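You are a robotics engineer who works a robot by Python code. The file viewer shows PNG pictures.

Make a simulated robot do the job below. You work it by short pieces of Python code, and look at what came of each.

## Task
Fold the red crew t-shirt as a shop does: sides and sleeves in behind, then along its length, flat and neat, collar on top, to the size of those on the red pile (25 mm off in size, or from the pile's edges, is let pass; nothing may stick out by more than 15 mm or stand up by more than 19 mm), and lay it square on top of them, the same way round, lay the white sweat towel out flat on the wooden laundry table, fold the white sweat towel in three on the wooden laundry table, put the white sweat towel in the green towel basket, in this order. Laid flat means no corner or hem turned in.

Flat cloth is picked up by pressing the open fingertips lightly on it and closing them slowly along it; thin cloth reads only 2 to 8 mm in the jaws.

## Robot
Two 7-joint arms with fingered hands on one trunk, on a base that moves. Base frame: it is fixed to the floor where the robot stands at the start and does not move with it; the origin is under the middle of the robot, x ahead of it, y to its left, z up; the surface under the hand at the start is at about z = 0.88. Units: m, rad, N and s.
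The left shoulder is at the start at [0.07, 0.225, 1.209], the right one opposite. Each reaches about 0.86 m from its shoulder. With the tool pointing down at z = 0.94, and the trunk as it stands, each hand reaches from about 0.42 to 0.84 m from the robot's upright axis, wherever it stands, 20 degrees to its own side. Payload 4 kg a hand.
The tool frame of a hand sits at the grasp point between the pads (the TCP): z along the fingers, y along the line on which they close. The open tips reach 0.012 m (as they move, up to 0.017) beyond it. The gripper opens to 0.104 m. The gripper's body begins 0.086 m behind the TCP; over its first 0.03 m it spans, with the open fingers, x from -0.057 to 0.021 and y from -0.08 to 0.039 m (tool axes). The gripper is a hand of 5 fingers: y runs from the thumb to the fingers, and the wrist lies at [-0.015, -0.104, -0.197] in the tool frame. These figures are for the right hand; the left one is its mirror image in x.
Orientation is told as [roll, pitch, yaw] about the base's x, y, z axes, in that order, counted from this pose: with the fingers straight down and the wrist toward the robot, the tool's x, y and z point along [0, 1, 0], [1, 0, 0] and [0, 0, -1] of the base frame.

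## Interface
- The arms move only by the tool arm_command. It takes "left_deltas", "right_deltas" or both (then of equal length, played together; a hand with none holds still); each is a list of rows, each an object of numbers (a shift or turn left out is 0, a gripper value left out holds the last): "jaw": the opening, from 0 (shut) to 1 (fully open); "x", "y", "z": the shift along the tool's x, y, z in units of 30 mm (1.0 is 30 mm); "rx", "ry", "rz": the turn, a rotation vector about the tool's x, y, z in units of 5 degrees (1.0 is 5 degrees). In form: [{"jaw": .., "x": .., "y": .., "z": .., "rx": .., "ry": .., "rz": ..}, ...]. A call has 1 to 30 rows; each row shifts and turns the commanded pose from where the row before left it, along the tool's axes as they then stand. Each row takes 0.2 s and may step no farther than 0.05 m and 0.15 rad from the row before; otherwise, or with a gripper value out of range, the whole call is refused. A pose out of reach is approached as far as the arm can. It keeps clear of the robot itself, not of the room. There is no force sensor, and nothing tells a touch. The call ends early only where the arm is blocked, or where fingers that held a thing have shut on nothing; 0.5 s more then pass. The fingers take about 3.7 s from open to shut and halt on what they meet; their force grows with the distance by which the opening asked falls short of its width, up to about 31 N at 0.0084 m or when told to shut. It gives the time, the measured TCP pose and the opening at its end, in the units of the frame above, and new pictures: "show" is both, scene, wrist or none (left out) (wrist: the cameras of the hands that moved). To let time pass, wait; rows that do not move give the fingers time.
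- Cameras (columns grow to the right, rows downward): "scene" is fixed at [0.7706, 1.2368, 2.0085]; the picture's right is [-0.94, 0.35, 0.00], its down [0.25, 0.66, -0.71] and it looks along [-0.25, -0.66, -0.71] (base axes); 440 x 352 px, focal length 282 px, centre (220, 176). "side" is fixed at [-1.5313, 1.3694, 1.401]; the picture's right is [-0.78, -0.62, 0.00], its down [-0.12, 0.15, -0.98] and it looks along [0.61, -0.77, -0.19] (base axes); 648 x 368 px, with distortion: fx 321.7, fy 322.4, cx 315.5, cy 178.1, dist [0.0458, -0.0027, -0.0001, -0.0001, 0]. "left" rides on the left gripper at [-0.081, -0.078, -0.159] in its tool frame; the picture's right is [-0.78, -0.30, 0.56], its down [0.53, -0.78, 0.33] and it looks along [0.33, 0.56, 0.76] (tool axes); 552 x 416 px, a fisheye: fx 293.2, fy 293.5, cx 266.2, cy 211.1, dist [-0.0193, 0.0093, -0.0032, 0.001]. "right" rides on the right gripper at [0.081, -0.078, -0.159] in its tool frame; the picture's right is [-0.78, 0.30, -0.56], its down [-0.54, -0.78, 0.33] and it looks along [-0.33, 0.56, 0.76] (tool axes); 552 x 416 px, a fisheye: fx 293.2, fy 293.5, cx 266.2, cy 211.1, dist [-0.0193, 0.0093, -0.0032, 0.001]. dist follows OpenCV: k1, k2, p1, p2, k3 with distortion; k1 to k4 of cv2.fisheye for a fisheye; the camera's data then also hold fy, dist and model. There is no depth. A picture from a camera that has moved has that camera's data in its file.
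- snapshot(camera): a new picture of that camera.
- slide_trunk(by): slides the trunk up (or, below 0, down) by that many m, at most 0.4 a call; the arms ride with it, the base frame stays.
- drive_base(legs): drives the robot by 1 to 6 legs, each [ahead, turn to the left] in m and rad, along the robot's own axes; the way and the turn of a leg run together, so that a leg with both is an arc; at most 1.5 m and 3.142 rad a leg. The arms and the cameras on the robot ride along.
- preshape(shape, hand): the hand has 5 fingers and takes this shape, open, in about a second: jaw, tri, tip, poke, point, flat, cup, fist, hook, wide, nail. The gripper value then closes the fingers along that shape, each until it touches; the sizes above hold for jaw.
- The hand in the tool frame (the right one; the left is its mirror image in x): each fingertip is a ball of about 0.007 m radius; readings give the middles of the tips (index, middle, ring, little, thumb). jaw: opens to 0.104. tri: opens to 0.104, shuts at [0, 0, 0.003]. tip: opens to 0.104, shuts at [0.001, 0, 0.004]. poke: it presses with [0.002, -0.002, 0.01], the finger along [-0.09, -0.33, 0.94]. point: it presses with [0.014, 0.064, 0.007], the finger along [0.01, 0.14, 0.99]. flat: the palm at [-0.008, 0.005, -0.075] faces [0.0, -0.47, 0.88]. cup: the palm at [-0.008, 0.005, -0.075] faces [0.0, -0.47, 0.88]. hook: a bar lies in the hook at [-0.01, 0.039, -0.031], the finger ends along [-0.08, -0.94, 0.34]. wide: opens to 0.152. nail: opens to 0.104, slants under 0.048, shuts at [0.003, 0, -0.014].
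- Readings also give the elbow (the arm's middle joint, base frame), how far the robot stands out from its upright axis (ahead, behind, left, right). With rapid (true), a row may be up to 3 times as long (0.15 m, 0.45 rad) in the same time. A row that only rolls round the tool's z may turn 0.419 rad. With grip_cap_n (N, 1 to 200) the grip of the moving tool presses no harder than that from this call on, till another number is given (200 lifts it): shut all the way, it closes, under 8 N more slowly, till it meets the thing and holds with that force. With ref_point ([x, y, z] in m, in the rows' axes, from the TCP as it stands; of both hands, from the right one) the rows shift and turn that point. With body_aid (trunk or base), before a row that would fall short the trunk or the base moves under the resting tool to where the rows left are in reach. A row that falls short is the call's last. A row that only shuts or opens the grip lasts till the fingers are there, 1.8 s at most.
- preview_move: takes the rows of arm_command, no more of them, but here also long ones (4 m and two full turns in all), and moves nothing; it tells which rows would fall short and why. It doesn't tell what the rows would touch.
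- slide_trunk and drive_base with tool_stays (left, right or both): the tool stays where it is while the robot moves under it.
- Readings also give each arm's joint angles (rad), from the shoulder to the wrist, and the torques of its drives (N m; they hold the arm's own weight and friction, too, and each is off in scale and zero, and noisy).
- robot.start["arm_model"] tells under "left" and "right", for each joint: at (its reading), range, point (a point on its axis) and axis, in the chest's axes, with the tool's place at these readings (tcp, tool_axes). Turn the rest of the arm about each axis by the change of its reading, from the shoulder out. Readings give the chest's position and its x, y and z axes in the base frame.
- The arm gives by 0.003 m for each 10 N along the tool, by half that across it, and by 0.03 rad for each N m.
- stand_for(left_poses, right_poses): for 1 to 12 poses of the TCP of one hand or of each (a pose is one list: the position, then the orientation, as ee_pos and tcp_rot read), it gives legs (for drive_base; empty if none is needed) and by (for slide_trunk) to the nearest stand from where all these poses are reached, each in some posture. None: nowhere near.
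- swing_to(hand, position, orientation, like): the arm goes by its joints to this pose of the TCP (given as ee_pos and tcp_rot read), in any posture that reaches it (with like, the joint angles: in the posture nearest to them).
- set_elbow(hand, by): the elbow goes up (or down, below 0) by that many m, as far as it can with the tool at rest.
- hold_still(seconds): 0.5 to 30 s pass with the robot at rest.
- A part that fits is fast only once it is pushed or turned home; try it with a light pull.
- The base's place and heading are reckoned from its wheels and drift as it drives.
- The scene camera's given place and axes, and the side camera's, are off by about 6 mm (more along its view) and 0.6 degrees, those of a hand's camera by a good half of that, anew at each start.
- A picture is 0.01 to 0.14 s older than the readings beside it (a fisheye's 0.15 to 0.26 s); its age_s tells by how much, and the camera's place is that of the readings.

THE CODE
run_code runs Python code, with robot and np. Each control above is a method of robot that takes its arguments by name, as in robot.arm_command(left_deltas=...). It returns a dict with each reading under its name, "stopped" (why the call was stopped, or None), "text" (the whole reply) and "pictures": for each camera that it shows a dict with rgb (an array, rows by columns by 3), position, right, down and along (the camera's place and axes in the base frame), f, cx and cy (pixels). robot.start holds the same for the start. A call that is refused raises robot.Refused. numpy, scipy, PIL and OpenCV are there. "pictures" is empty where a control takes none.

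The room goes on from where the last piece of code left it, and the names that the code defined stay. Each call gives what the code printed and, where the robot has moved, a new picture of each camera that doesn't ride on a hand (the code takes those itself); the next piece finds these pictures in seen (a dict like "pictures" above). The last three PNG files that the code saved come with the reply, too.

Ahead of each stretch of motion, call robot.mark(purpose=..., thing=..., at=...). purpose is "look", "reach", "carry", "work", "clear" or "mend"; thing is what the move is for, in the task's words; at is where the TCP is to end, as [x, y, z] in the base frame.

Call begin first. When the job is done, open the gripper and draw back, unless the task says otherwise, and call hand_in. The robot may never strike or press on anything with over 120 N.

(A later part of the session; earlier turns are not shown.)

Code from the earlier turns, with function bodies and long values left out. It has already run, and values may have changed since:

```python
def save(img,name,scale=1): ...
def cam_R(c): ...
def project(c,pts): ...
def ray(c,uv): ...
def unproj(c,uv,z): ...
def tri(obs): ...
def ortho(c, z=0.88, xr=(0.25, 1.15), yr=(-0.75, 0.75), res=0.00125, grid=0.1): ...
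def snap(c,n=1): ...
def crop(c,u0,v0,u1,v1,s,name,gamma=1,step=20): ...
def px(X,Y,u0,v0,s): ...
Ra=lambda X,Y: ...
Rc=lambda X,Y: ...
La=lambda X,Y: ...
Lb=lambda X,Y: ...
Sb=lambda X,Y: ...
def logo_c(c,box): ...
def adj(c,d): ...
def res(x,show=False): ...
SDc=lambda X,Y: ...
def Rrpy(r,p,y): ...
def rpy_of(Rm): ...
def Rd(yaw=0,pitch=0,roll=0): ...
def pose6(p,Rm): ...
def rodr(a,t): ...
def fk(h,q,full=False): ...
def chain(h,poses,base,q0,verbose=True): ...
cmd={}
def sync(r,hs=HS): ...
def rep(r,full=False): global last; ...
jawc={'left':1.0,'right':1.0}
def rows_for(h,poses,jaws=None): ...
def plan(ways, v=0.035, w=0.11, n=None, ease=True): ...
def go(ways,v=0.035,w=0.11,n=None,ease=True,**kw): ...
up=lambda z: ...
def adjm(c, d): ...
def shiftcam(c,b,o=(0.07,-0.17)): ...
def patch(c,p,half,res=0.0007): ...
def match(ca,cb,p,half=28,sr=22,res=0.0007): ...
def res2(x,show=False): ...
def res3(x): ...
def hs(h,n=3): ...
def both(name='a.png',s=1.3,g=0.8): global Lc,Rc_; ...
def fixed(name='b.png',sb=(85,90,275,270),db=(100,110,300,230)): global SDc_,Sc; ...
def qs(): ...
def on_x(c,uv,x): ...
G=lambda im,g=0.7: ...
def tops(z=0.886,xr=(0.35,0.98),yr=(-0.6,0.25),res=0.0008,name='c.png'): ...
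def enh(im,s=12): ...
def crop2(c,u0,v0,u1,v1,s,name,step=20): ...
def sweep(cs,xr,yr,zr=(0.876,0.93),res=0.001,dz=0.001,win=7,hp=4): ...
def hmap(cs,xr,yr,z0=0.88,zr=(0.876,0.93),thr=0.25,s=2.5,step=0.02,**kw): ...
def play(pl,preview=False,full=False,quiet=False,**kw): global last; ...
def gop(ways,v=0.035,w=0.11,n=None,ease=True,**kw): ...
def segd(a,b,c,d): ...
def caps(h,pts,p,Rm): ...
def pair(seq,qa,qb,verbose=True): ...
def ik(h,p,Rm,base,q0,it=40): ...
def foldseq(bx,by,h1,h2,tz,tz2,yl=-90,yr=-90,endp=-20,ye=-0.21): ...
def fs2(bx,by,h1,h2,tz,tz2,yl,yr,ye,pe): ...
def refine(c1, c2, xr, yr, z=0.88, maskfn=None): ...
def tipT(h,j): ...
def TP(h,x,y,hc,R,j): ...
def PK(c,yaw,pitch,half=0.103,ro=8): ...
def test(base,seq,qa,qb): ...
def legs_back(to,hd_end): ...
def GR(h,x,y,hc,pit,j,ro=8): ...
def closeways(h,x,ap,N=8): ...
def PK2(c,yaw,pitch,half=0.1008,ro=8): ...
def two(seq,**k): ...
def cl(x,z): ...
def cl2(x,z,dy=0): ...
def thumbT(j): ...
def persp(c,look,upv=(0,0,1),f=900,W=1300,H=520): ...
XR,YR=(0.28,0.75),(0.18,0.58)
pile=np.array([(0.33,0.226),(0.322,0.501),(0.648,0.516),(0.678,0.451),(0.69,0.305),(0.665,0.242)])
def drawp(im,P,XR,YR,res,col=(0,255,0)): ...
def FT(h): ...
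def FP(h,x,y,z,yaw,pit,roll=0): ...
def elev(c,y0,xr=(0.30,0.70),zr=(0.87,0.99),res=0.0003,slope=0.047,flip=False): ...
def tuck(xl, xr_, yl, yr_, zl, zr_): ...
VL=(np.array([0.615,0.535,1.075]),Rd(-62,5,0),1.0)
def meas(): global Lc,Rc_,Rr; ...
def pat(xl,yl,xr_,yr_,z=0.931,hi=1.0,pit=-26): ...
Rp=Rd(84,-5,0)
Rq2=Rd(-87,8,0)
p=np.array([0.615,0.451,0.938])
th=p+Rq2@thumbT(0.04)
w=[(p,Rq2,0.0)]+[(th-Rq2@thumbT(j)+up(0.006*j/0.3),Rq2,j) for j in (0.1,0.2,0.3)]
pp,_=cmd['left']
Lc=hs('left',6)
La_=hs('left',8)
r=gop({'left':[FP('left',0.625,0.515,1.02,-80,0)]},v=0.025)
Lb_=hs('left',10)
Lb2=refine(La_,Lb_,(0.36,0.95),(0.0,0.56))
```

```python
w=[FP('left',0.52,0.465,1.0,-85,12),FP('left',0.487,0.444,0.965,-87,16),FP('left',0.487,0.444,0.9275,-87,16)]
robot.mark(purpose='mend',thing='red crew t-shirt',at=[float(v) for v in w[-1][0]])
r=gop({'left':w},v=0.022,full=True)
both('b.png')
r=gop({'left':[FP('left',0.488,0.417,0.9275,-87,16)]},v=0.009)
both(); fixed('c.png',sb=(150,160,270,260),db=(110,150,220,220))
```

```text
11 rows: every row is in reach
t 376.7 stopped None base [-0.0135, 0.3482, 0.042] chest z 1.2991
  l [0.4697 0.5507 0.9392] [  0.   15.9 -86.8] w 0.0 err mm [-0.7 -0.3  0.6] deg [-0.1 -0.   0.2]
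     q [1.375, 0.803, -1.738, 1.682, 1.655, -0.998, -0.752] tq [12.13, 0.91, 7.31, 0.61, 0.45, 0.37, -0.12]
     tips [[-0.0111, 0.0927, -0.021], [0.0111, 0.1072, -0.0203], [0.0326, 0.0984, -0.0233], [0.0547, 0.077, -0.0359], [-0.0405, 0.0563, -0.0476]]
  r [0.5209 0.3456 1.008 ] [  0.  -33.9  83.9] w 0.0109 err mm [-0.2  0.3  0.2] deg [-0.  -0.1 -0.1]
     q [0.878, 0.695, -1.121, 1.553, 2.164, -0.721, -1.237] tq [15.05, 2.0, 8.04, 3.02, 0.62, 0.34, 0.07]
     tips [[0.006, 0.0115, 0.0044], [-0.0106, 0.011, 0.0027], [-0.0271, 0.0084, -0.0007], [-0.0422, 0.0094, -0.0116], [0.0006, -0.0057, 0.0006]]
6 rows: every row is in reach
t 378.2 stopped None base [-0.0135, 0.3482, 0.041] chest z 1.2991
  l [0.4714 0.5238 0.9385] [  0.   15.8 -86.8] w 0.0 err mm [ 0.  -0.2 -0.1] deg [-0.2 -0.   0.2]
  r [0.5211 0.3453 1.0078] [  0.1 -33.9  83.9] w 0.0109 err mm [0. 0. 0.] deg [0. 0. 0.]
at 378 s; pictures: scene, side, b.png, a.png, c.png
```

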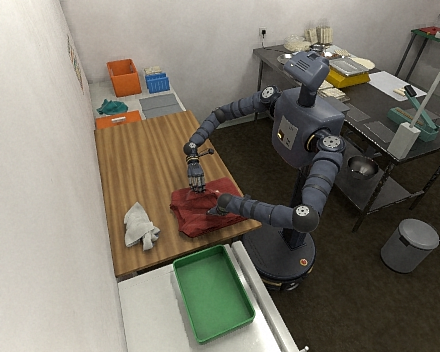

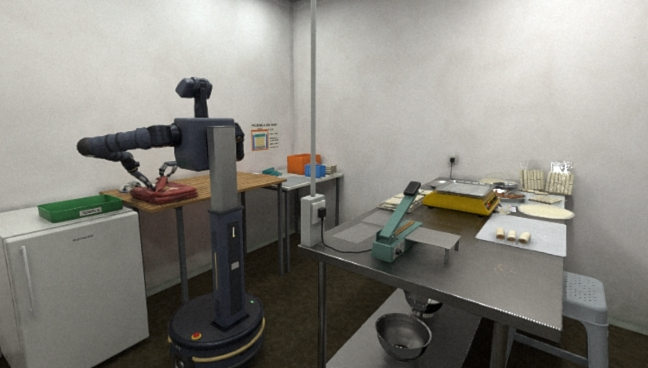

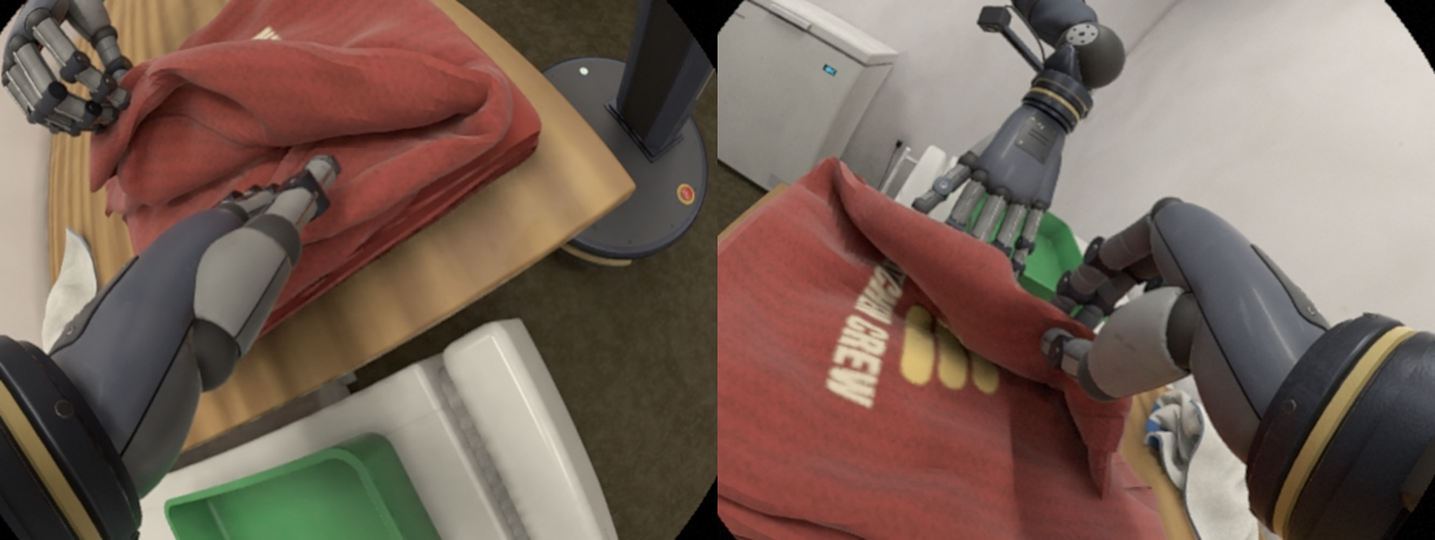

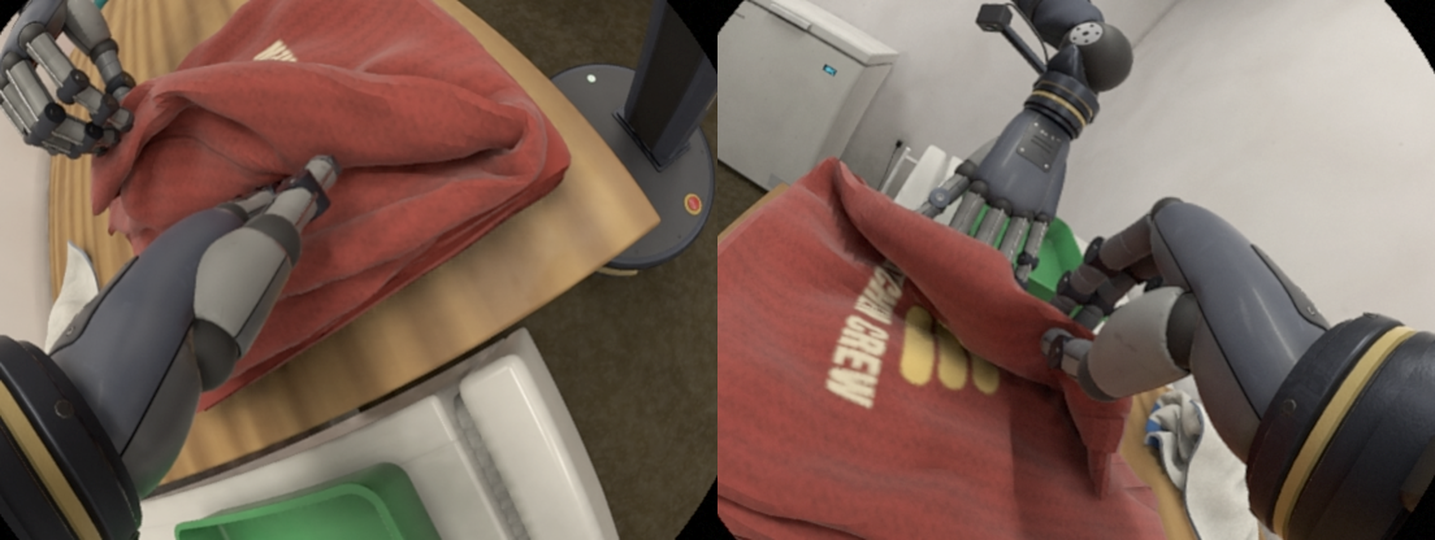

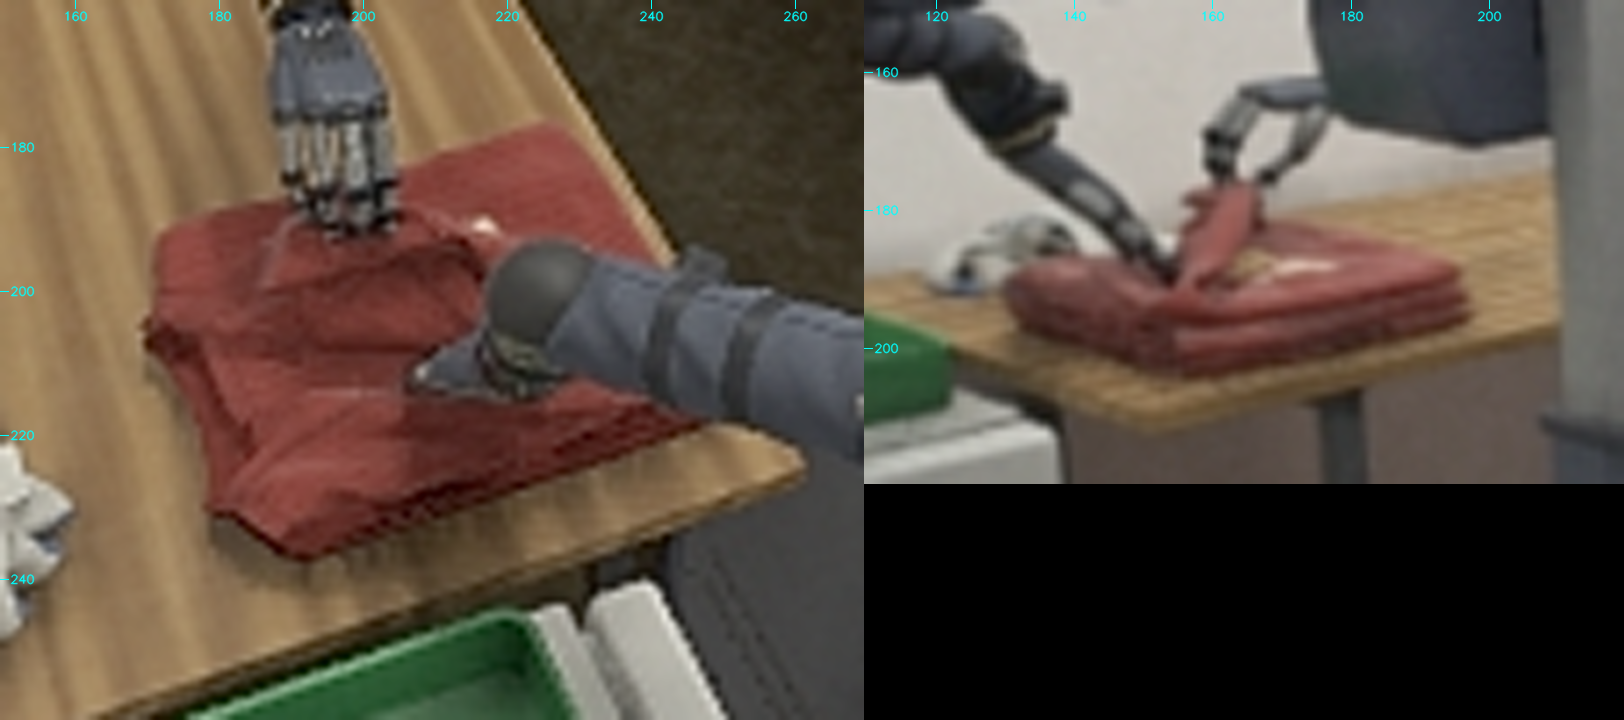

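```python
r=gop({'left':[FP('left',0.489,0.409,0.9275,-87,2),FP('left',0.489,0.409,0.927,-87,-26)]},v=0.02,w=0.1,full=True)
r=gop({'left':[FP('left',0.492,0.425,0.962,-87,-22),FP('left',0.60,0.425,0.965,-87,-22),FP('left',0.60,0.42,0.926,-87,-25)]},v=0.02,full=True)
both('b.png')
r=gop({'left':[FP('left',0.60,0.43,0.97,-87,-20),FP('left',0.64,0.52,1.02,-76,0)]},v=0.03)
both(); Lc=hs('left',6); crop2(Lc,230,0,552,230,3.5,'c.png')
```

```text
10 rows: every row is in reach
t 380.7 stopped None base [-0.0135, 0.3482, 0.042] chest z 1.2995
  l [0.473  0.4952 0.8648] [ -0.2 -26.2 -86.8] w 0.0959 err mm [-0.4 -0.6  1.6] deg [-0.2  0.1  0.1]
     q [0.801, 0.756, -1.299, 1.288, 2.388, -0.908, -1.738] tq [10.95, 5.38, 5.65, 1.99, 0.5, -0.26, -0.05]
     tips [[-0.0121, 0.096, -0.0255], [0.0105, 0.106, -0.0197], [0.0326, 0.0984, -0.0233], [0.0549, 0.0747, -0.0363], [-0.0406, 0.057, -0.0467]]
  r [0.5209 0.3452 1.0078] [  0.1 -33.9  83.9] w 0.0109 err mm [-0.2 -0.1  0. ] deg [0. 0. 0.]
     q [0.876, 0.695, -1.121, 1.552, 2.164, -0.721, -1.239] tq [14.98, 1.41, 8.3, 3.12, 0.63, 0.35, 0.03]
     tips [[0.006, 0.0115, 0.0044], [-0.0106, 0.011, 0.0027], [-0.0271, 0.0084, -0.0007], [-0.0422, 0.0094, -0.0116], [0.0006, -0.0057, 0.0006]]
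12 rows: every row is in reach
t 383.6 stopped None base [-0.0135, 0.3482, 0.042] chest z 1.2986
  l [0.5841 0.5078 0.8655] [  0.1 -25.3 -87.2] w 0.0 err mm [-0.3 -0.1  1.8] deg [-0.3 -0.1 -0.2]
     q [0.981, 0.377, -1.22, 0.527, 2.354, -1.265, -1.885] tq [13.86, 2.27, 3.69, 1.54, 0.59, -0.21, -0.14]
     tips [[-0.0121, 0.0969, -0.0242], [0.0101, 0.1074, -0.0215], [0.0326, 0.0984, -0.0233], [0.0542, 0.0751, -0.0365], [-0.0403, 0.0563, -0.0475]]
  r [0.5207 0.3453 1.008 ] [  0.  -33.9  83.9] w 0.0109 err mm [-0.4  0.   0.2] deg [-0.  -0.1 -0.1]
     q [0.878, 0.695, -1.121, 1.553, 2.164, -0.721, -1.236] tq [14.56, 1.3, 7.95, 3.0, 0.61, 0.36, 0.01]
     tips [[0.006, 0.0115, 0.0044], [-0.0106, 0.011, 0.0027], [-0.0271, 0.0084, -0.0007], [-0.0422, 0.0094, -0.0116], [0.0006, -0.0057, 0.0006]]
9 rows: every row is in reach
t 386.7 stopped None base [-0.0135, 0.3482, 0.042] chest z 1.2989
  l [0.6028 0.6201 1.0007] [ -0.2   0.  -76. ] w 0.0959 err mm [-0.7 -0.7 -0.3] deg [-0.1  0.2  0. ]
  r [0.521  0.3451 1.0078] [  0.1 -33.9  83.9] w 0.0109 err mm [-0.1 -0.2  0. ] deg [0. 0. 0.]
at 388 s; pictures: scene, side, b.png, a.png, c.png
```

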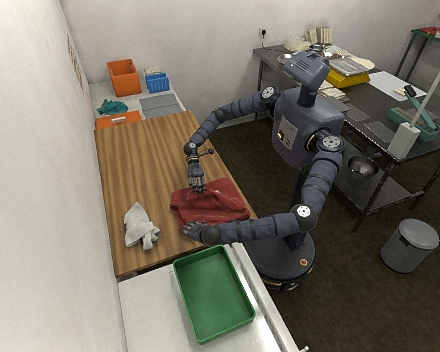

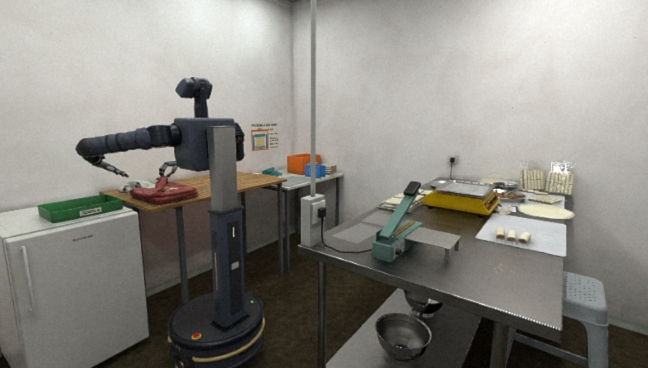

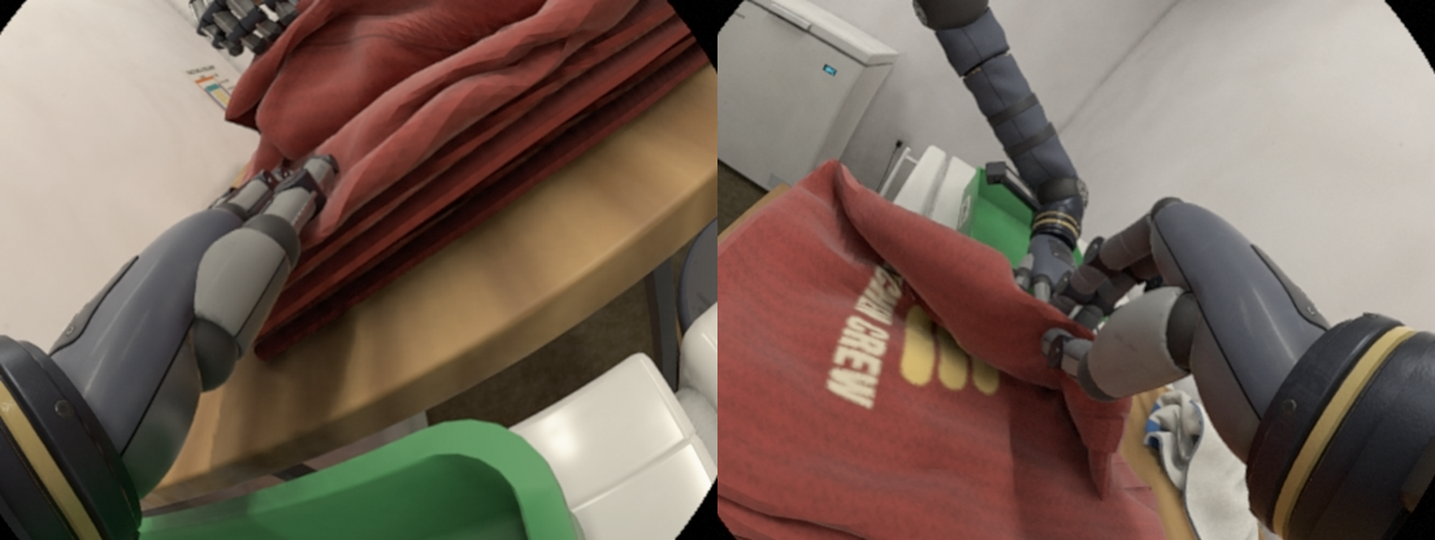

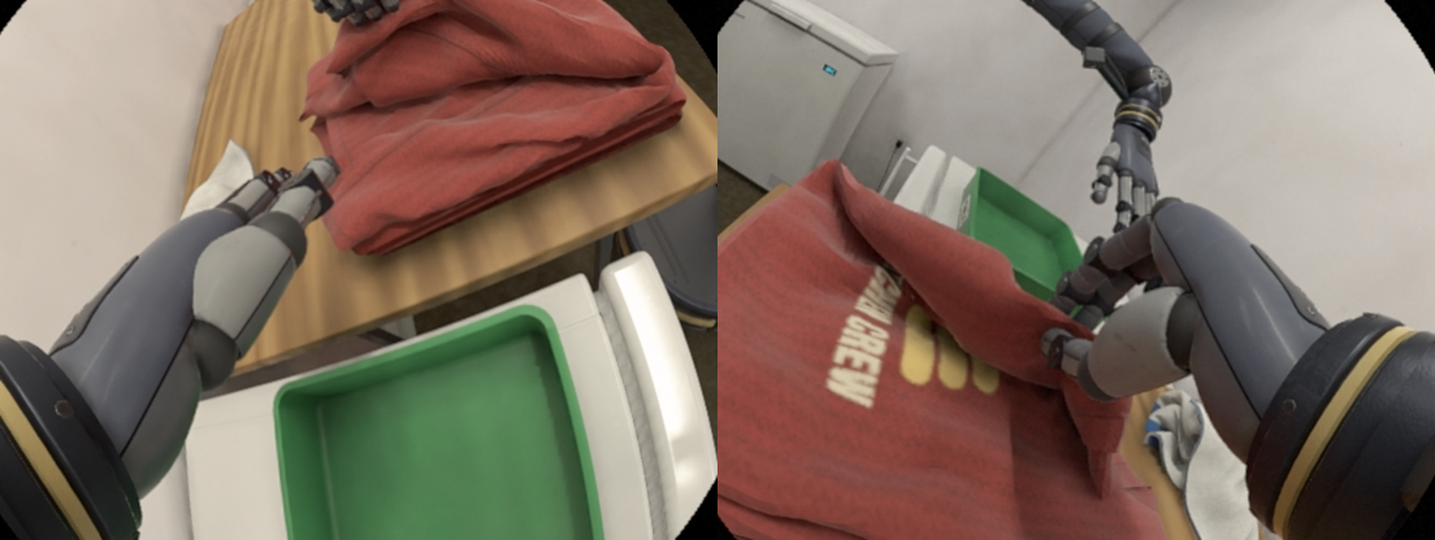

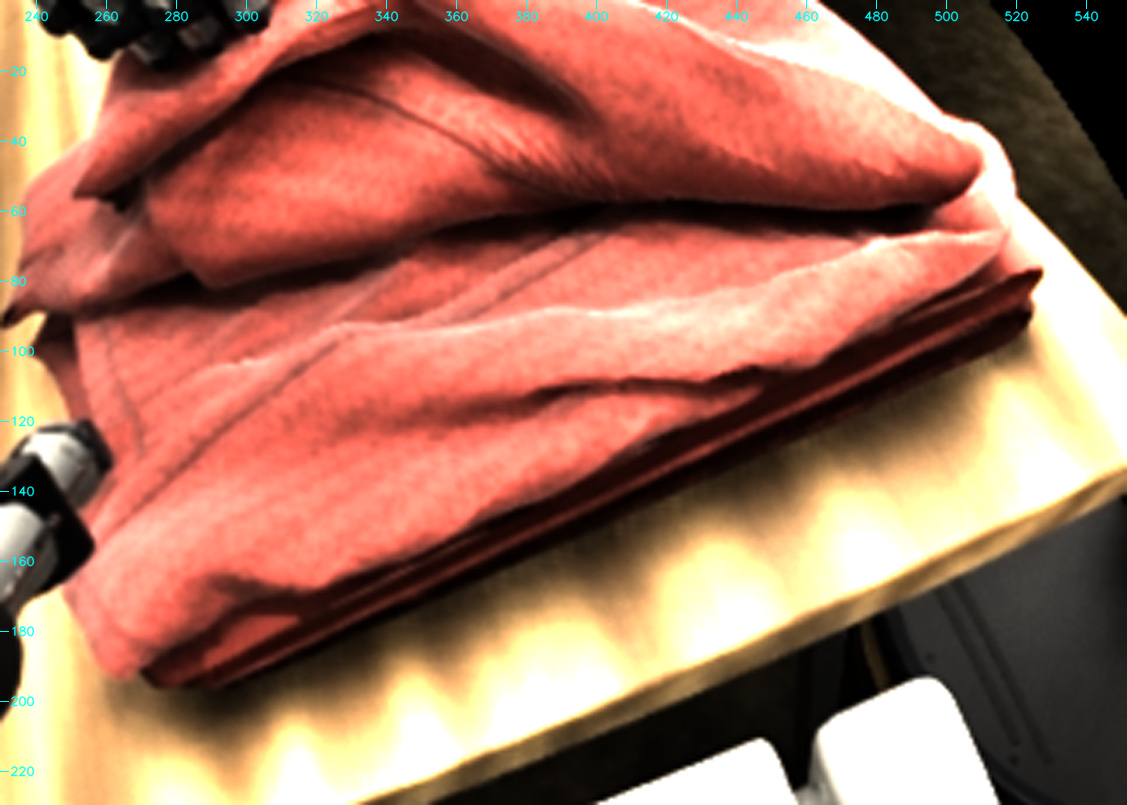

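```python
robot.mark(purpose='mend',thing='red crew t-shirt',at=[0.571,0.477,0.953])
wr=[(np.array([0.533,0.372,1.025]),Rd(84,-23,0),0.0),(np.array([0.546,0.403,1.03]),Rd(84,-12,0),0.0),(np.array([0.558,0.438,1.01]),Rp,0.0),(np.array([0.567,0.466,0.982]),Rp,0.0),(np.array([0.571,0.477,0.955]),Rp,0.0)]
wl=[FP('left',0.64+0.004*i,0.52+0.075*min(1,i/3),1.02,-76+1.2*i,0) for i in range(1,6)]
r=gop({'right':wr,'left':wl},v=0.016,full=True)
both(); fixed('c.png',sb=(150,160,270,260),db=(110,150,220,220)); crop2(Lc,230,0,552,200,3.5,'b.png')
```

```text
14 rows: every row is in reach
t 390.8 stopped None base [-0.0135, 0.3482, 0.042] chest z 1.2983
  l [0.6126 0.6912 0.9998] [ -0.1   0.2 -70. ] w 0.0959 err mm [-0.6 -0.2 -1.2] deg [ 0.2  0.2 -0. ]
     q [1.353, 0.768, -1.487, 0.908, 2.112, -1.189, -1.297] tq [15.26, 2.77, 6.84, 0.45, 1.01, 0.17, -0.08]
     tips [[-0.0126, 0.0953, -0.0248], [0.0112, 0.1062, -0.0184], [0.0326, 0.0984, -0.0233], [0.0542, 0.0751, -0.0365], [-0.0405, 0.0565, -0.0465]]
  r [0.5716 0.477  0.9555] [ 0.1 -5.1 83.9] w 0.0105 err mm [0.6 0.  0.5] deg [ 0.1  0.1 -0.1]
     q [1.25, 0.14, -1.515, 1.038, 1.761, -0.808, -0.731] tq [19.13, -2.46, 7.58, 2.05, 0.27, 0.73, 0.09]
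     tips [[0.006, 0.0115, 0.0044], [-0.0106, 0.011, 0.0027], [-0.0271, 0.0084, -0.0007], [-0.0422, 0.0094, -0.0116], [0.0014, -0.0069, 0.0007]]
at 391 s; pictures: scene, side, a.png, c.png, b.png
```

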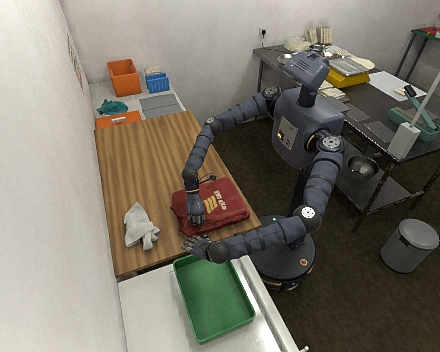

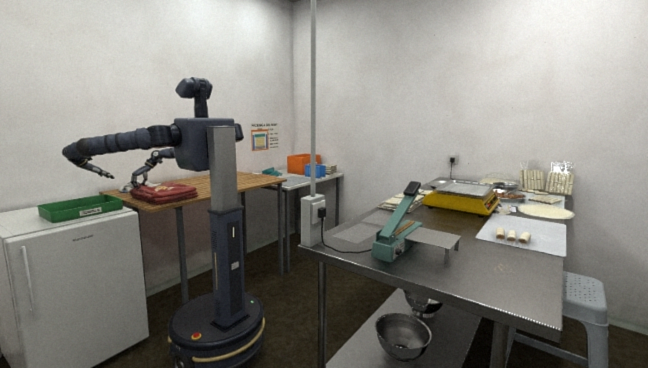

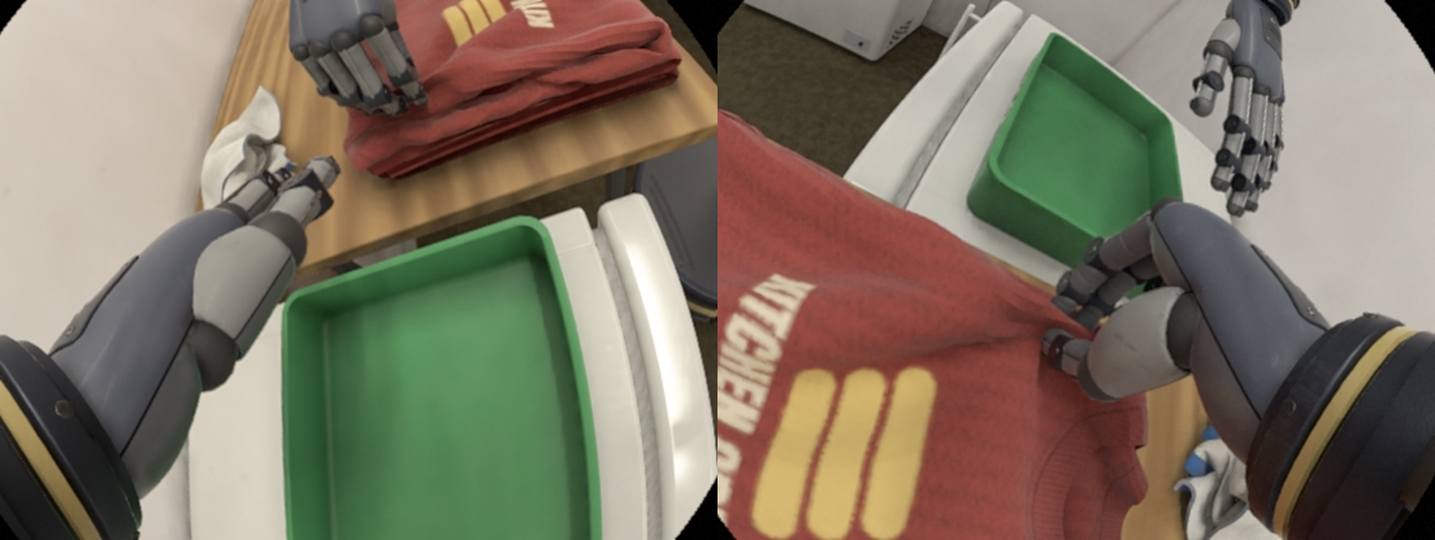

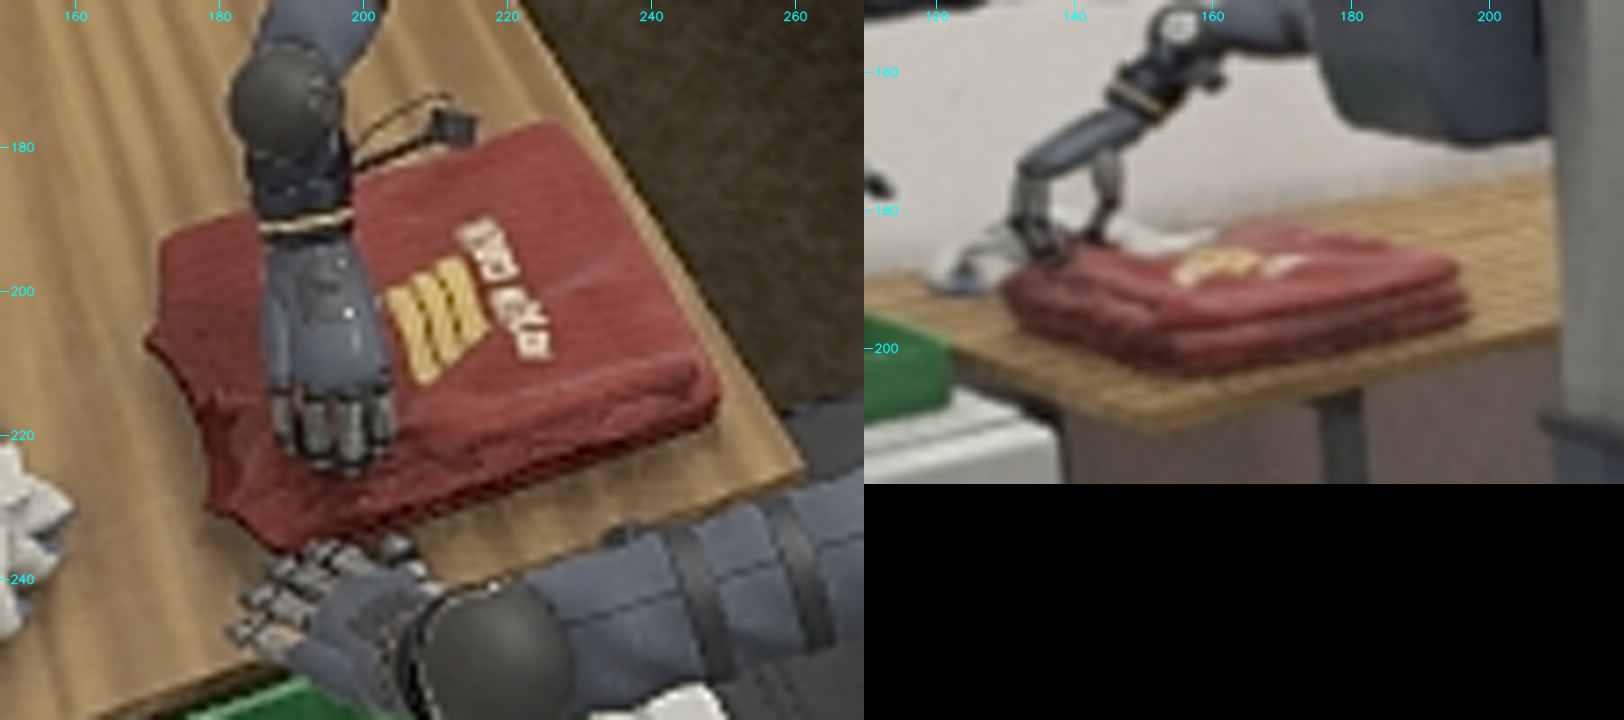

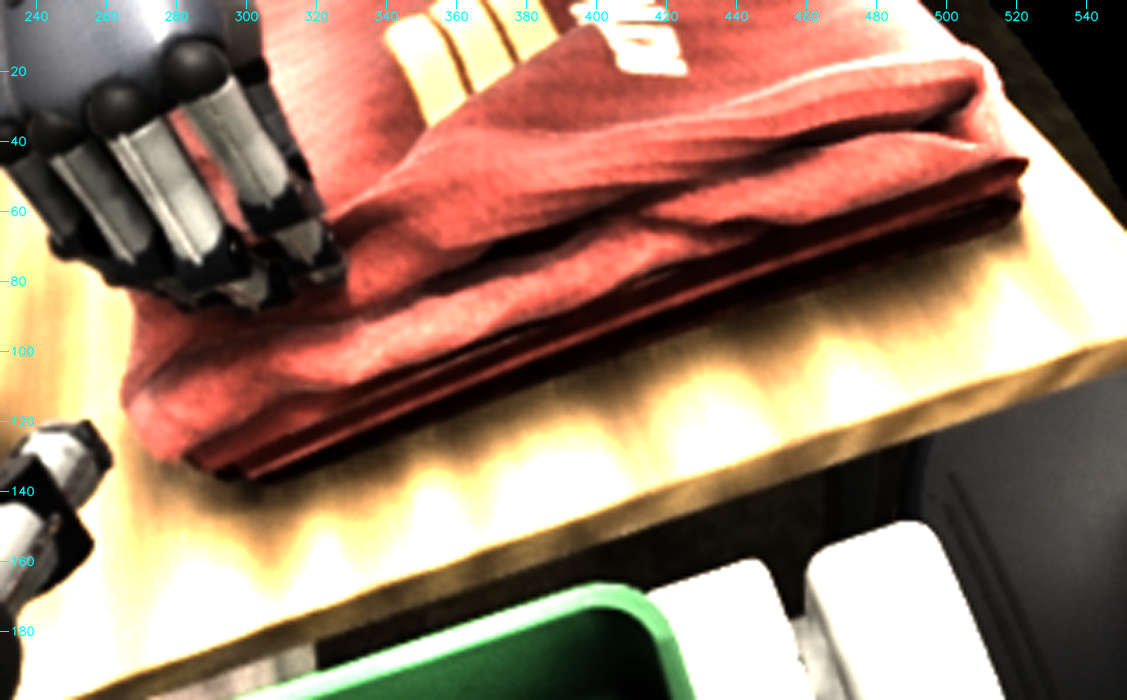

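```python
robot.mark(purpose='clear',thing='red crew t-shirt',at=[0.625,0.28,1.07])
r=go({'right':[(np.array([0.571,0.476,0.948]),Rp,0.03),(np.array([0.571,0.476,0.947]),Rp,0.18),(np.array([0.571,0.476,0.948]),Rp,0.33)]},n=7,ease=False)
r=gop({'right':[(np.array([0.571,0.476,0.99]),Rp,0.36),(np.array([0.60,0.37,1.05]),Rd(74,2,0),0.4),(np.array([0.62,0.27,1.072]),Rd(66,5,0),0.4)],
       'left':[FP('left',0.66,0.59,1.03,-70,0),(np.array([0.61,0.64,1.04]),Rd(-67,3,0),1.0),(np.array([0.605,0.595,1.065]),Rd(-64,5,0),1.0)]},v=0.03)
both()
La_=hs('left',8); Ra_=hs('right',8)
a=ortho(La_,0.935,XR,YR,0.0006,0.05); b=ortho(Ra_,0.935,XR,YR,0.0006,0.05)
save(np.concatenate([drawp(a,pile,XR,YR,0.0006),drawp(b,pile,XR,YR,0.0006)],1),'b.png')
```

```text
t 393.3 stopped None base [-0.0135, 0.3482, 0.042] chest z 1.2982
  l [0.6125 0.6913 0.9996] [ -0.1   0.2 -70.1] w 0.0959 err mm [-0.7 -0.1 -1.4] deg [ 0.2  0.2 -0.1]
  r [0.5714 0.4763 0.9489] [ 0.  -5.1 83.9] w 0.0371 err mm [0.4 0.3 0.9] deg [ 0.1 -0.  -0.1]
12 rows: every row is in reach
t 396.3 stopped None base [-0.0135, 0.3482, 0.042] chest z 1.3017
  l [0.6046 0.5942 1.0645] [  0.    4.7 -64. ] w 0.0959 err mm [-0.4 -0.8 -0.5] deg [-0.3 -0.1  0. ]
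  r [0.6193 0.2691 1.0721] [-0.2  4.8 65.8] w 0.0406 err mm [-0.7 -0.9  0.1] deg [ 0.1 -0.2 -0.2]
at 396 s; pictures: scene, side, a.png, b.png
```

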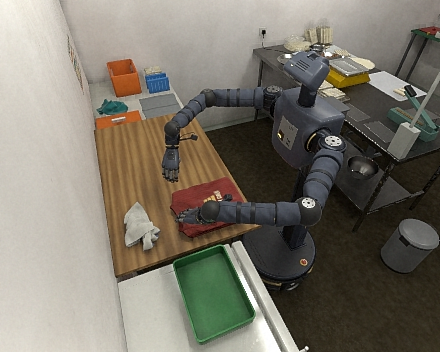

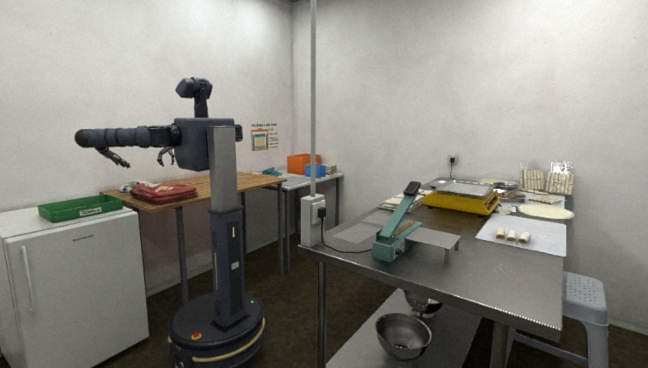

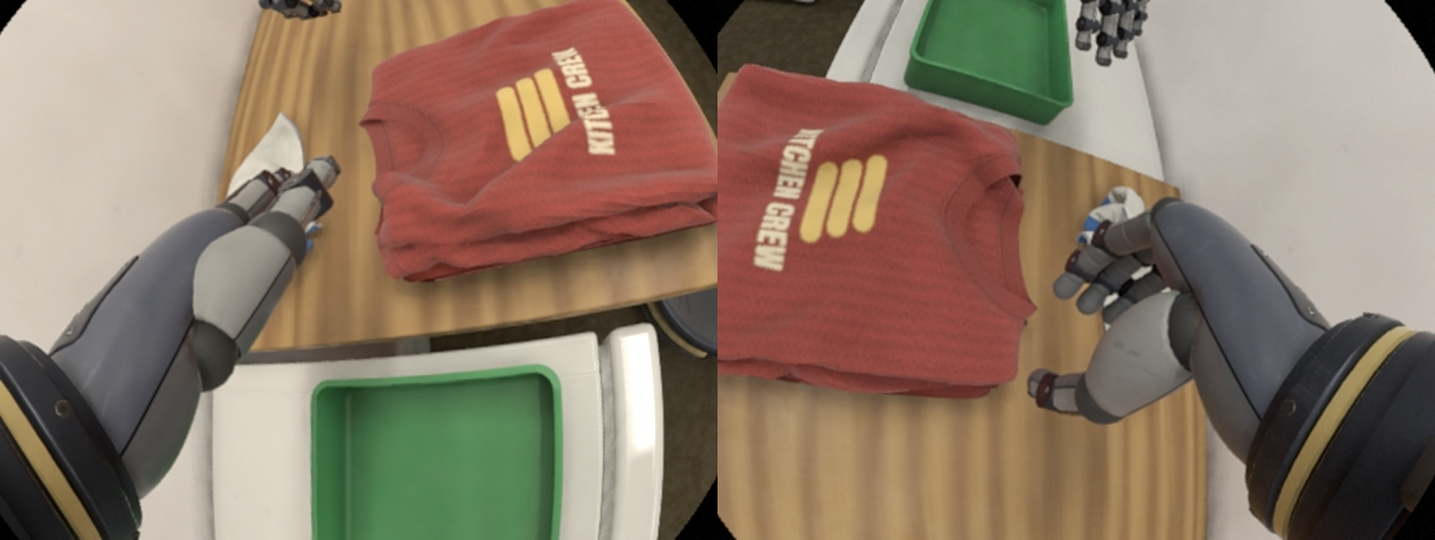

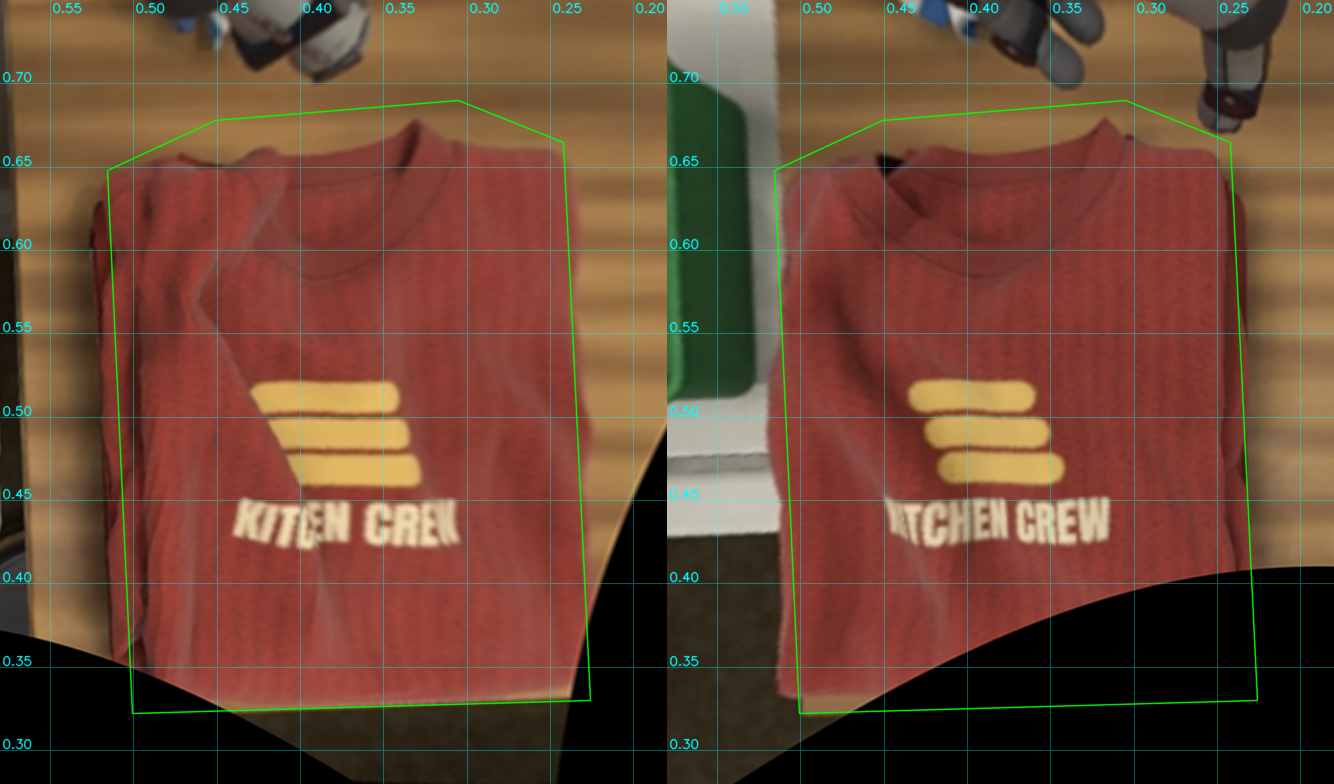

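```python
robot.mark(purpose='reach',thing='red crew t-shirt',at=[0.615,0.535,1.075])
r=gop({'left':[VL]})
Lb_=hs('left',10)
Lb2=refine(La_,Lb_,(0.36,0.95),(0.0,0.56))
save(hmap([La_,Lb2],(0.33,0.70),(0.20,0.55),z0=0.914,zr=(0.915,0.975)),'a.png')
crop2(Lb_,270,60,552,300,4.5,'b.png')
crop2(Ra_,130,70,270,260,5,'c.png')
```

```text
4 rows: every row is in reach
t 397.7 stopped None base [-0.0135, 0.3482, 0.042] chest z 1.3022
  l [0.6146 0.5344 1.0746] [  0.    4.8 -62. ] w 0.0959 err mm [-0.4 -0.6 -0.4] deg [-0.2 -0.1  0. ]
  r [0.6193 0.2694 1.0721] [-0.3  4.7 65.9] w 0.0406 err mm [-0.7 -0.6  0.1] deg [ 0.2 -0.4 -0.1]
refine 27007 [ 2.6  2.6  0.8 -5.8  6.2 -2. ]
at 398 s; pictures: scene, side, a.png, b.png, c.png
```

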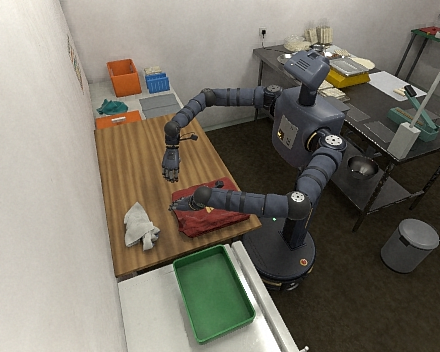

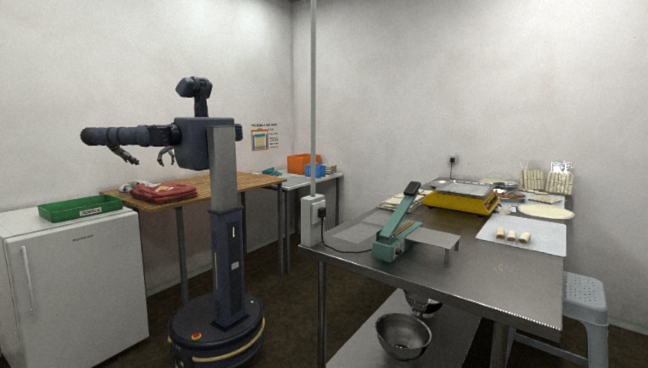

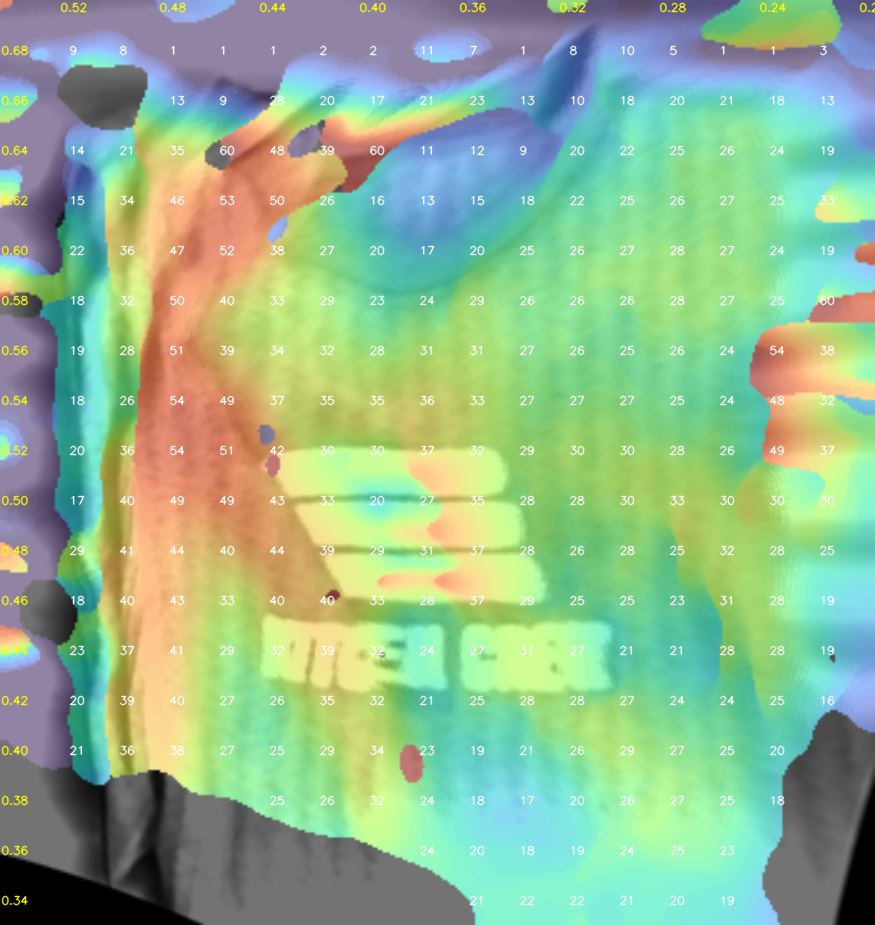

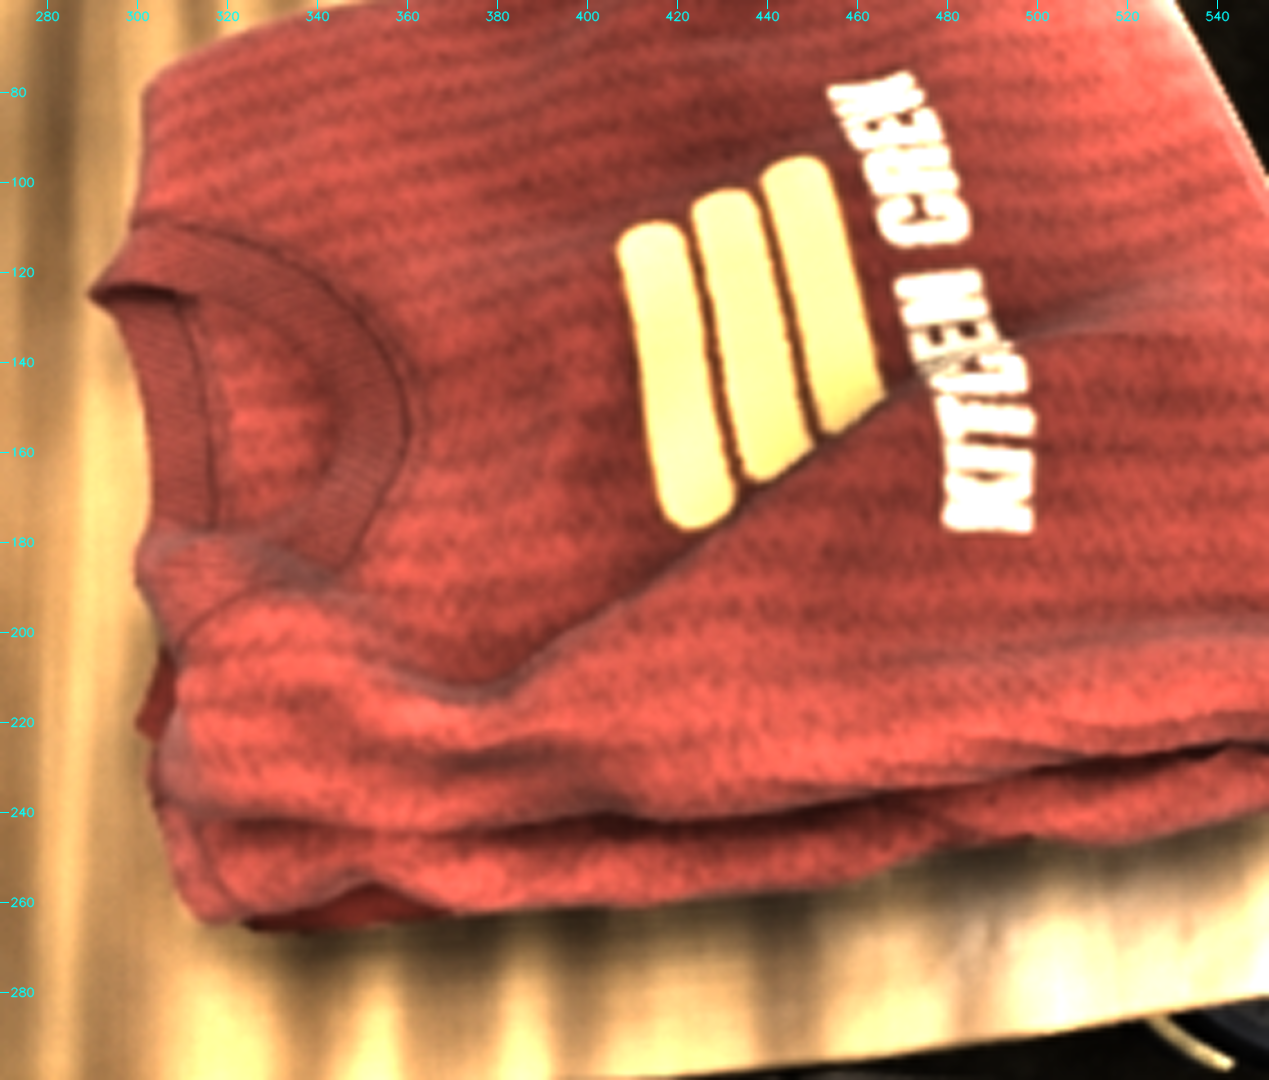

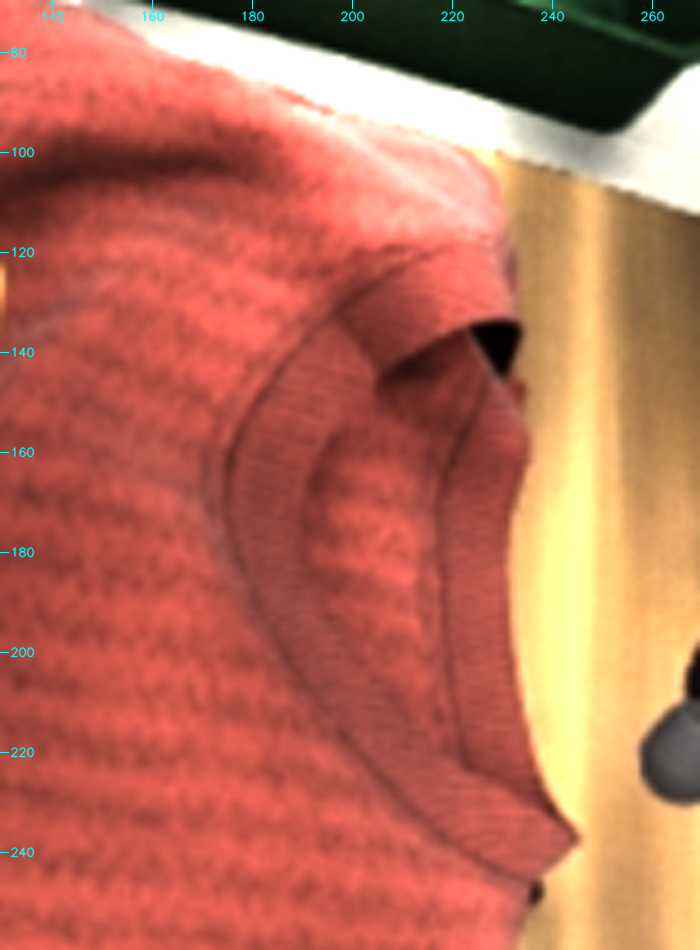

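```python
Rp2=Rd(80,-2,0)
p1,_,_=TP('right',0.634,0.514,0.0595,Rp2,0.27)
print(p1)
robot.mark(purpose='mend',thing='red crew t-shirt',at=[float(v) for v in p1])
r=gop({'right':[(np.array([0.62,0.44,1.04]),Rd(76,0,0),0.3),(p1+up(0.04),Rp2,0.27),(p1,Rp2,0.27)],
       'left':[(np.array([0.61,0.66,1.04]),Rd(-68,2,0),1.0),FP('left',0.655,0.60,1.01,-71,0),FP('left',0.655,0.60,1.0,-71,0)]},v=0.03,full=True)
both(); crop2(Lc,220,0,450,170,5,'b.png')
```

```text
[0.61919307 0.49509983 0.95026297]
12 rows: every row is in reach
t 400.8 stopped None base [-0.0135, 0.3482, 0.042] chest z 1.2988
  l [0.6089 0.6961 0.9803] [ -0.1   0.  -70.9] w 0.0959 err mm [-1.  -1.1 -0.7] deg [-0.   0.1  0.1]
     q [1.311, 0.761, -1.471, 0.876, 2.119, -1.185, -1.353] tq [15.47, 3.35, 6.21, 0.57, 0.94, 0.1, 0.02]
     tips [[-0.0126, 0.0953, -0.0248], [0.0112, 0.1062, -0.0184], [0.0326, 0.0984, -0.0233], [0.0542, 0.0751, -0.0365], [-0.0405, 0.0565, -0.0465]]
  r [0.6194 0.4949 0.9508] [ 0.1 -2.1 79.8] w 0.03 err mm [ 0.2 -0.2  0.5] deg [ 0.1  0.1 -0.2]
     q [1.262, -0.084, -1.45, 0.614, 1.785, -0.894, -0.867] tq [20.51, -2.8, 5.31, 2.05, 0.35, 0.54, 0.07]
     tips [[0.006, 0.0213, 0.0039], [-0.011, 0.0214, 0.0044], [-0.0276, 0.0223, -0.0001], [-0.042, 0.0233, -0.0124], [-0.0002, -0.0227, 0.003]]
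at 401 s; pictures: scene, side, a.png, b.png
```

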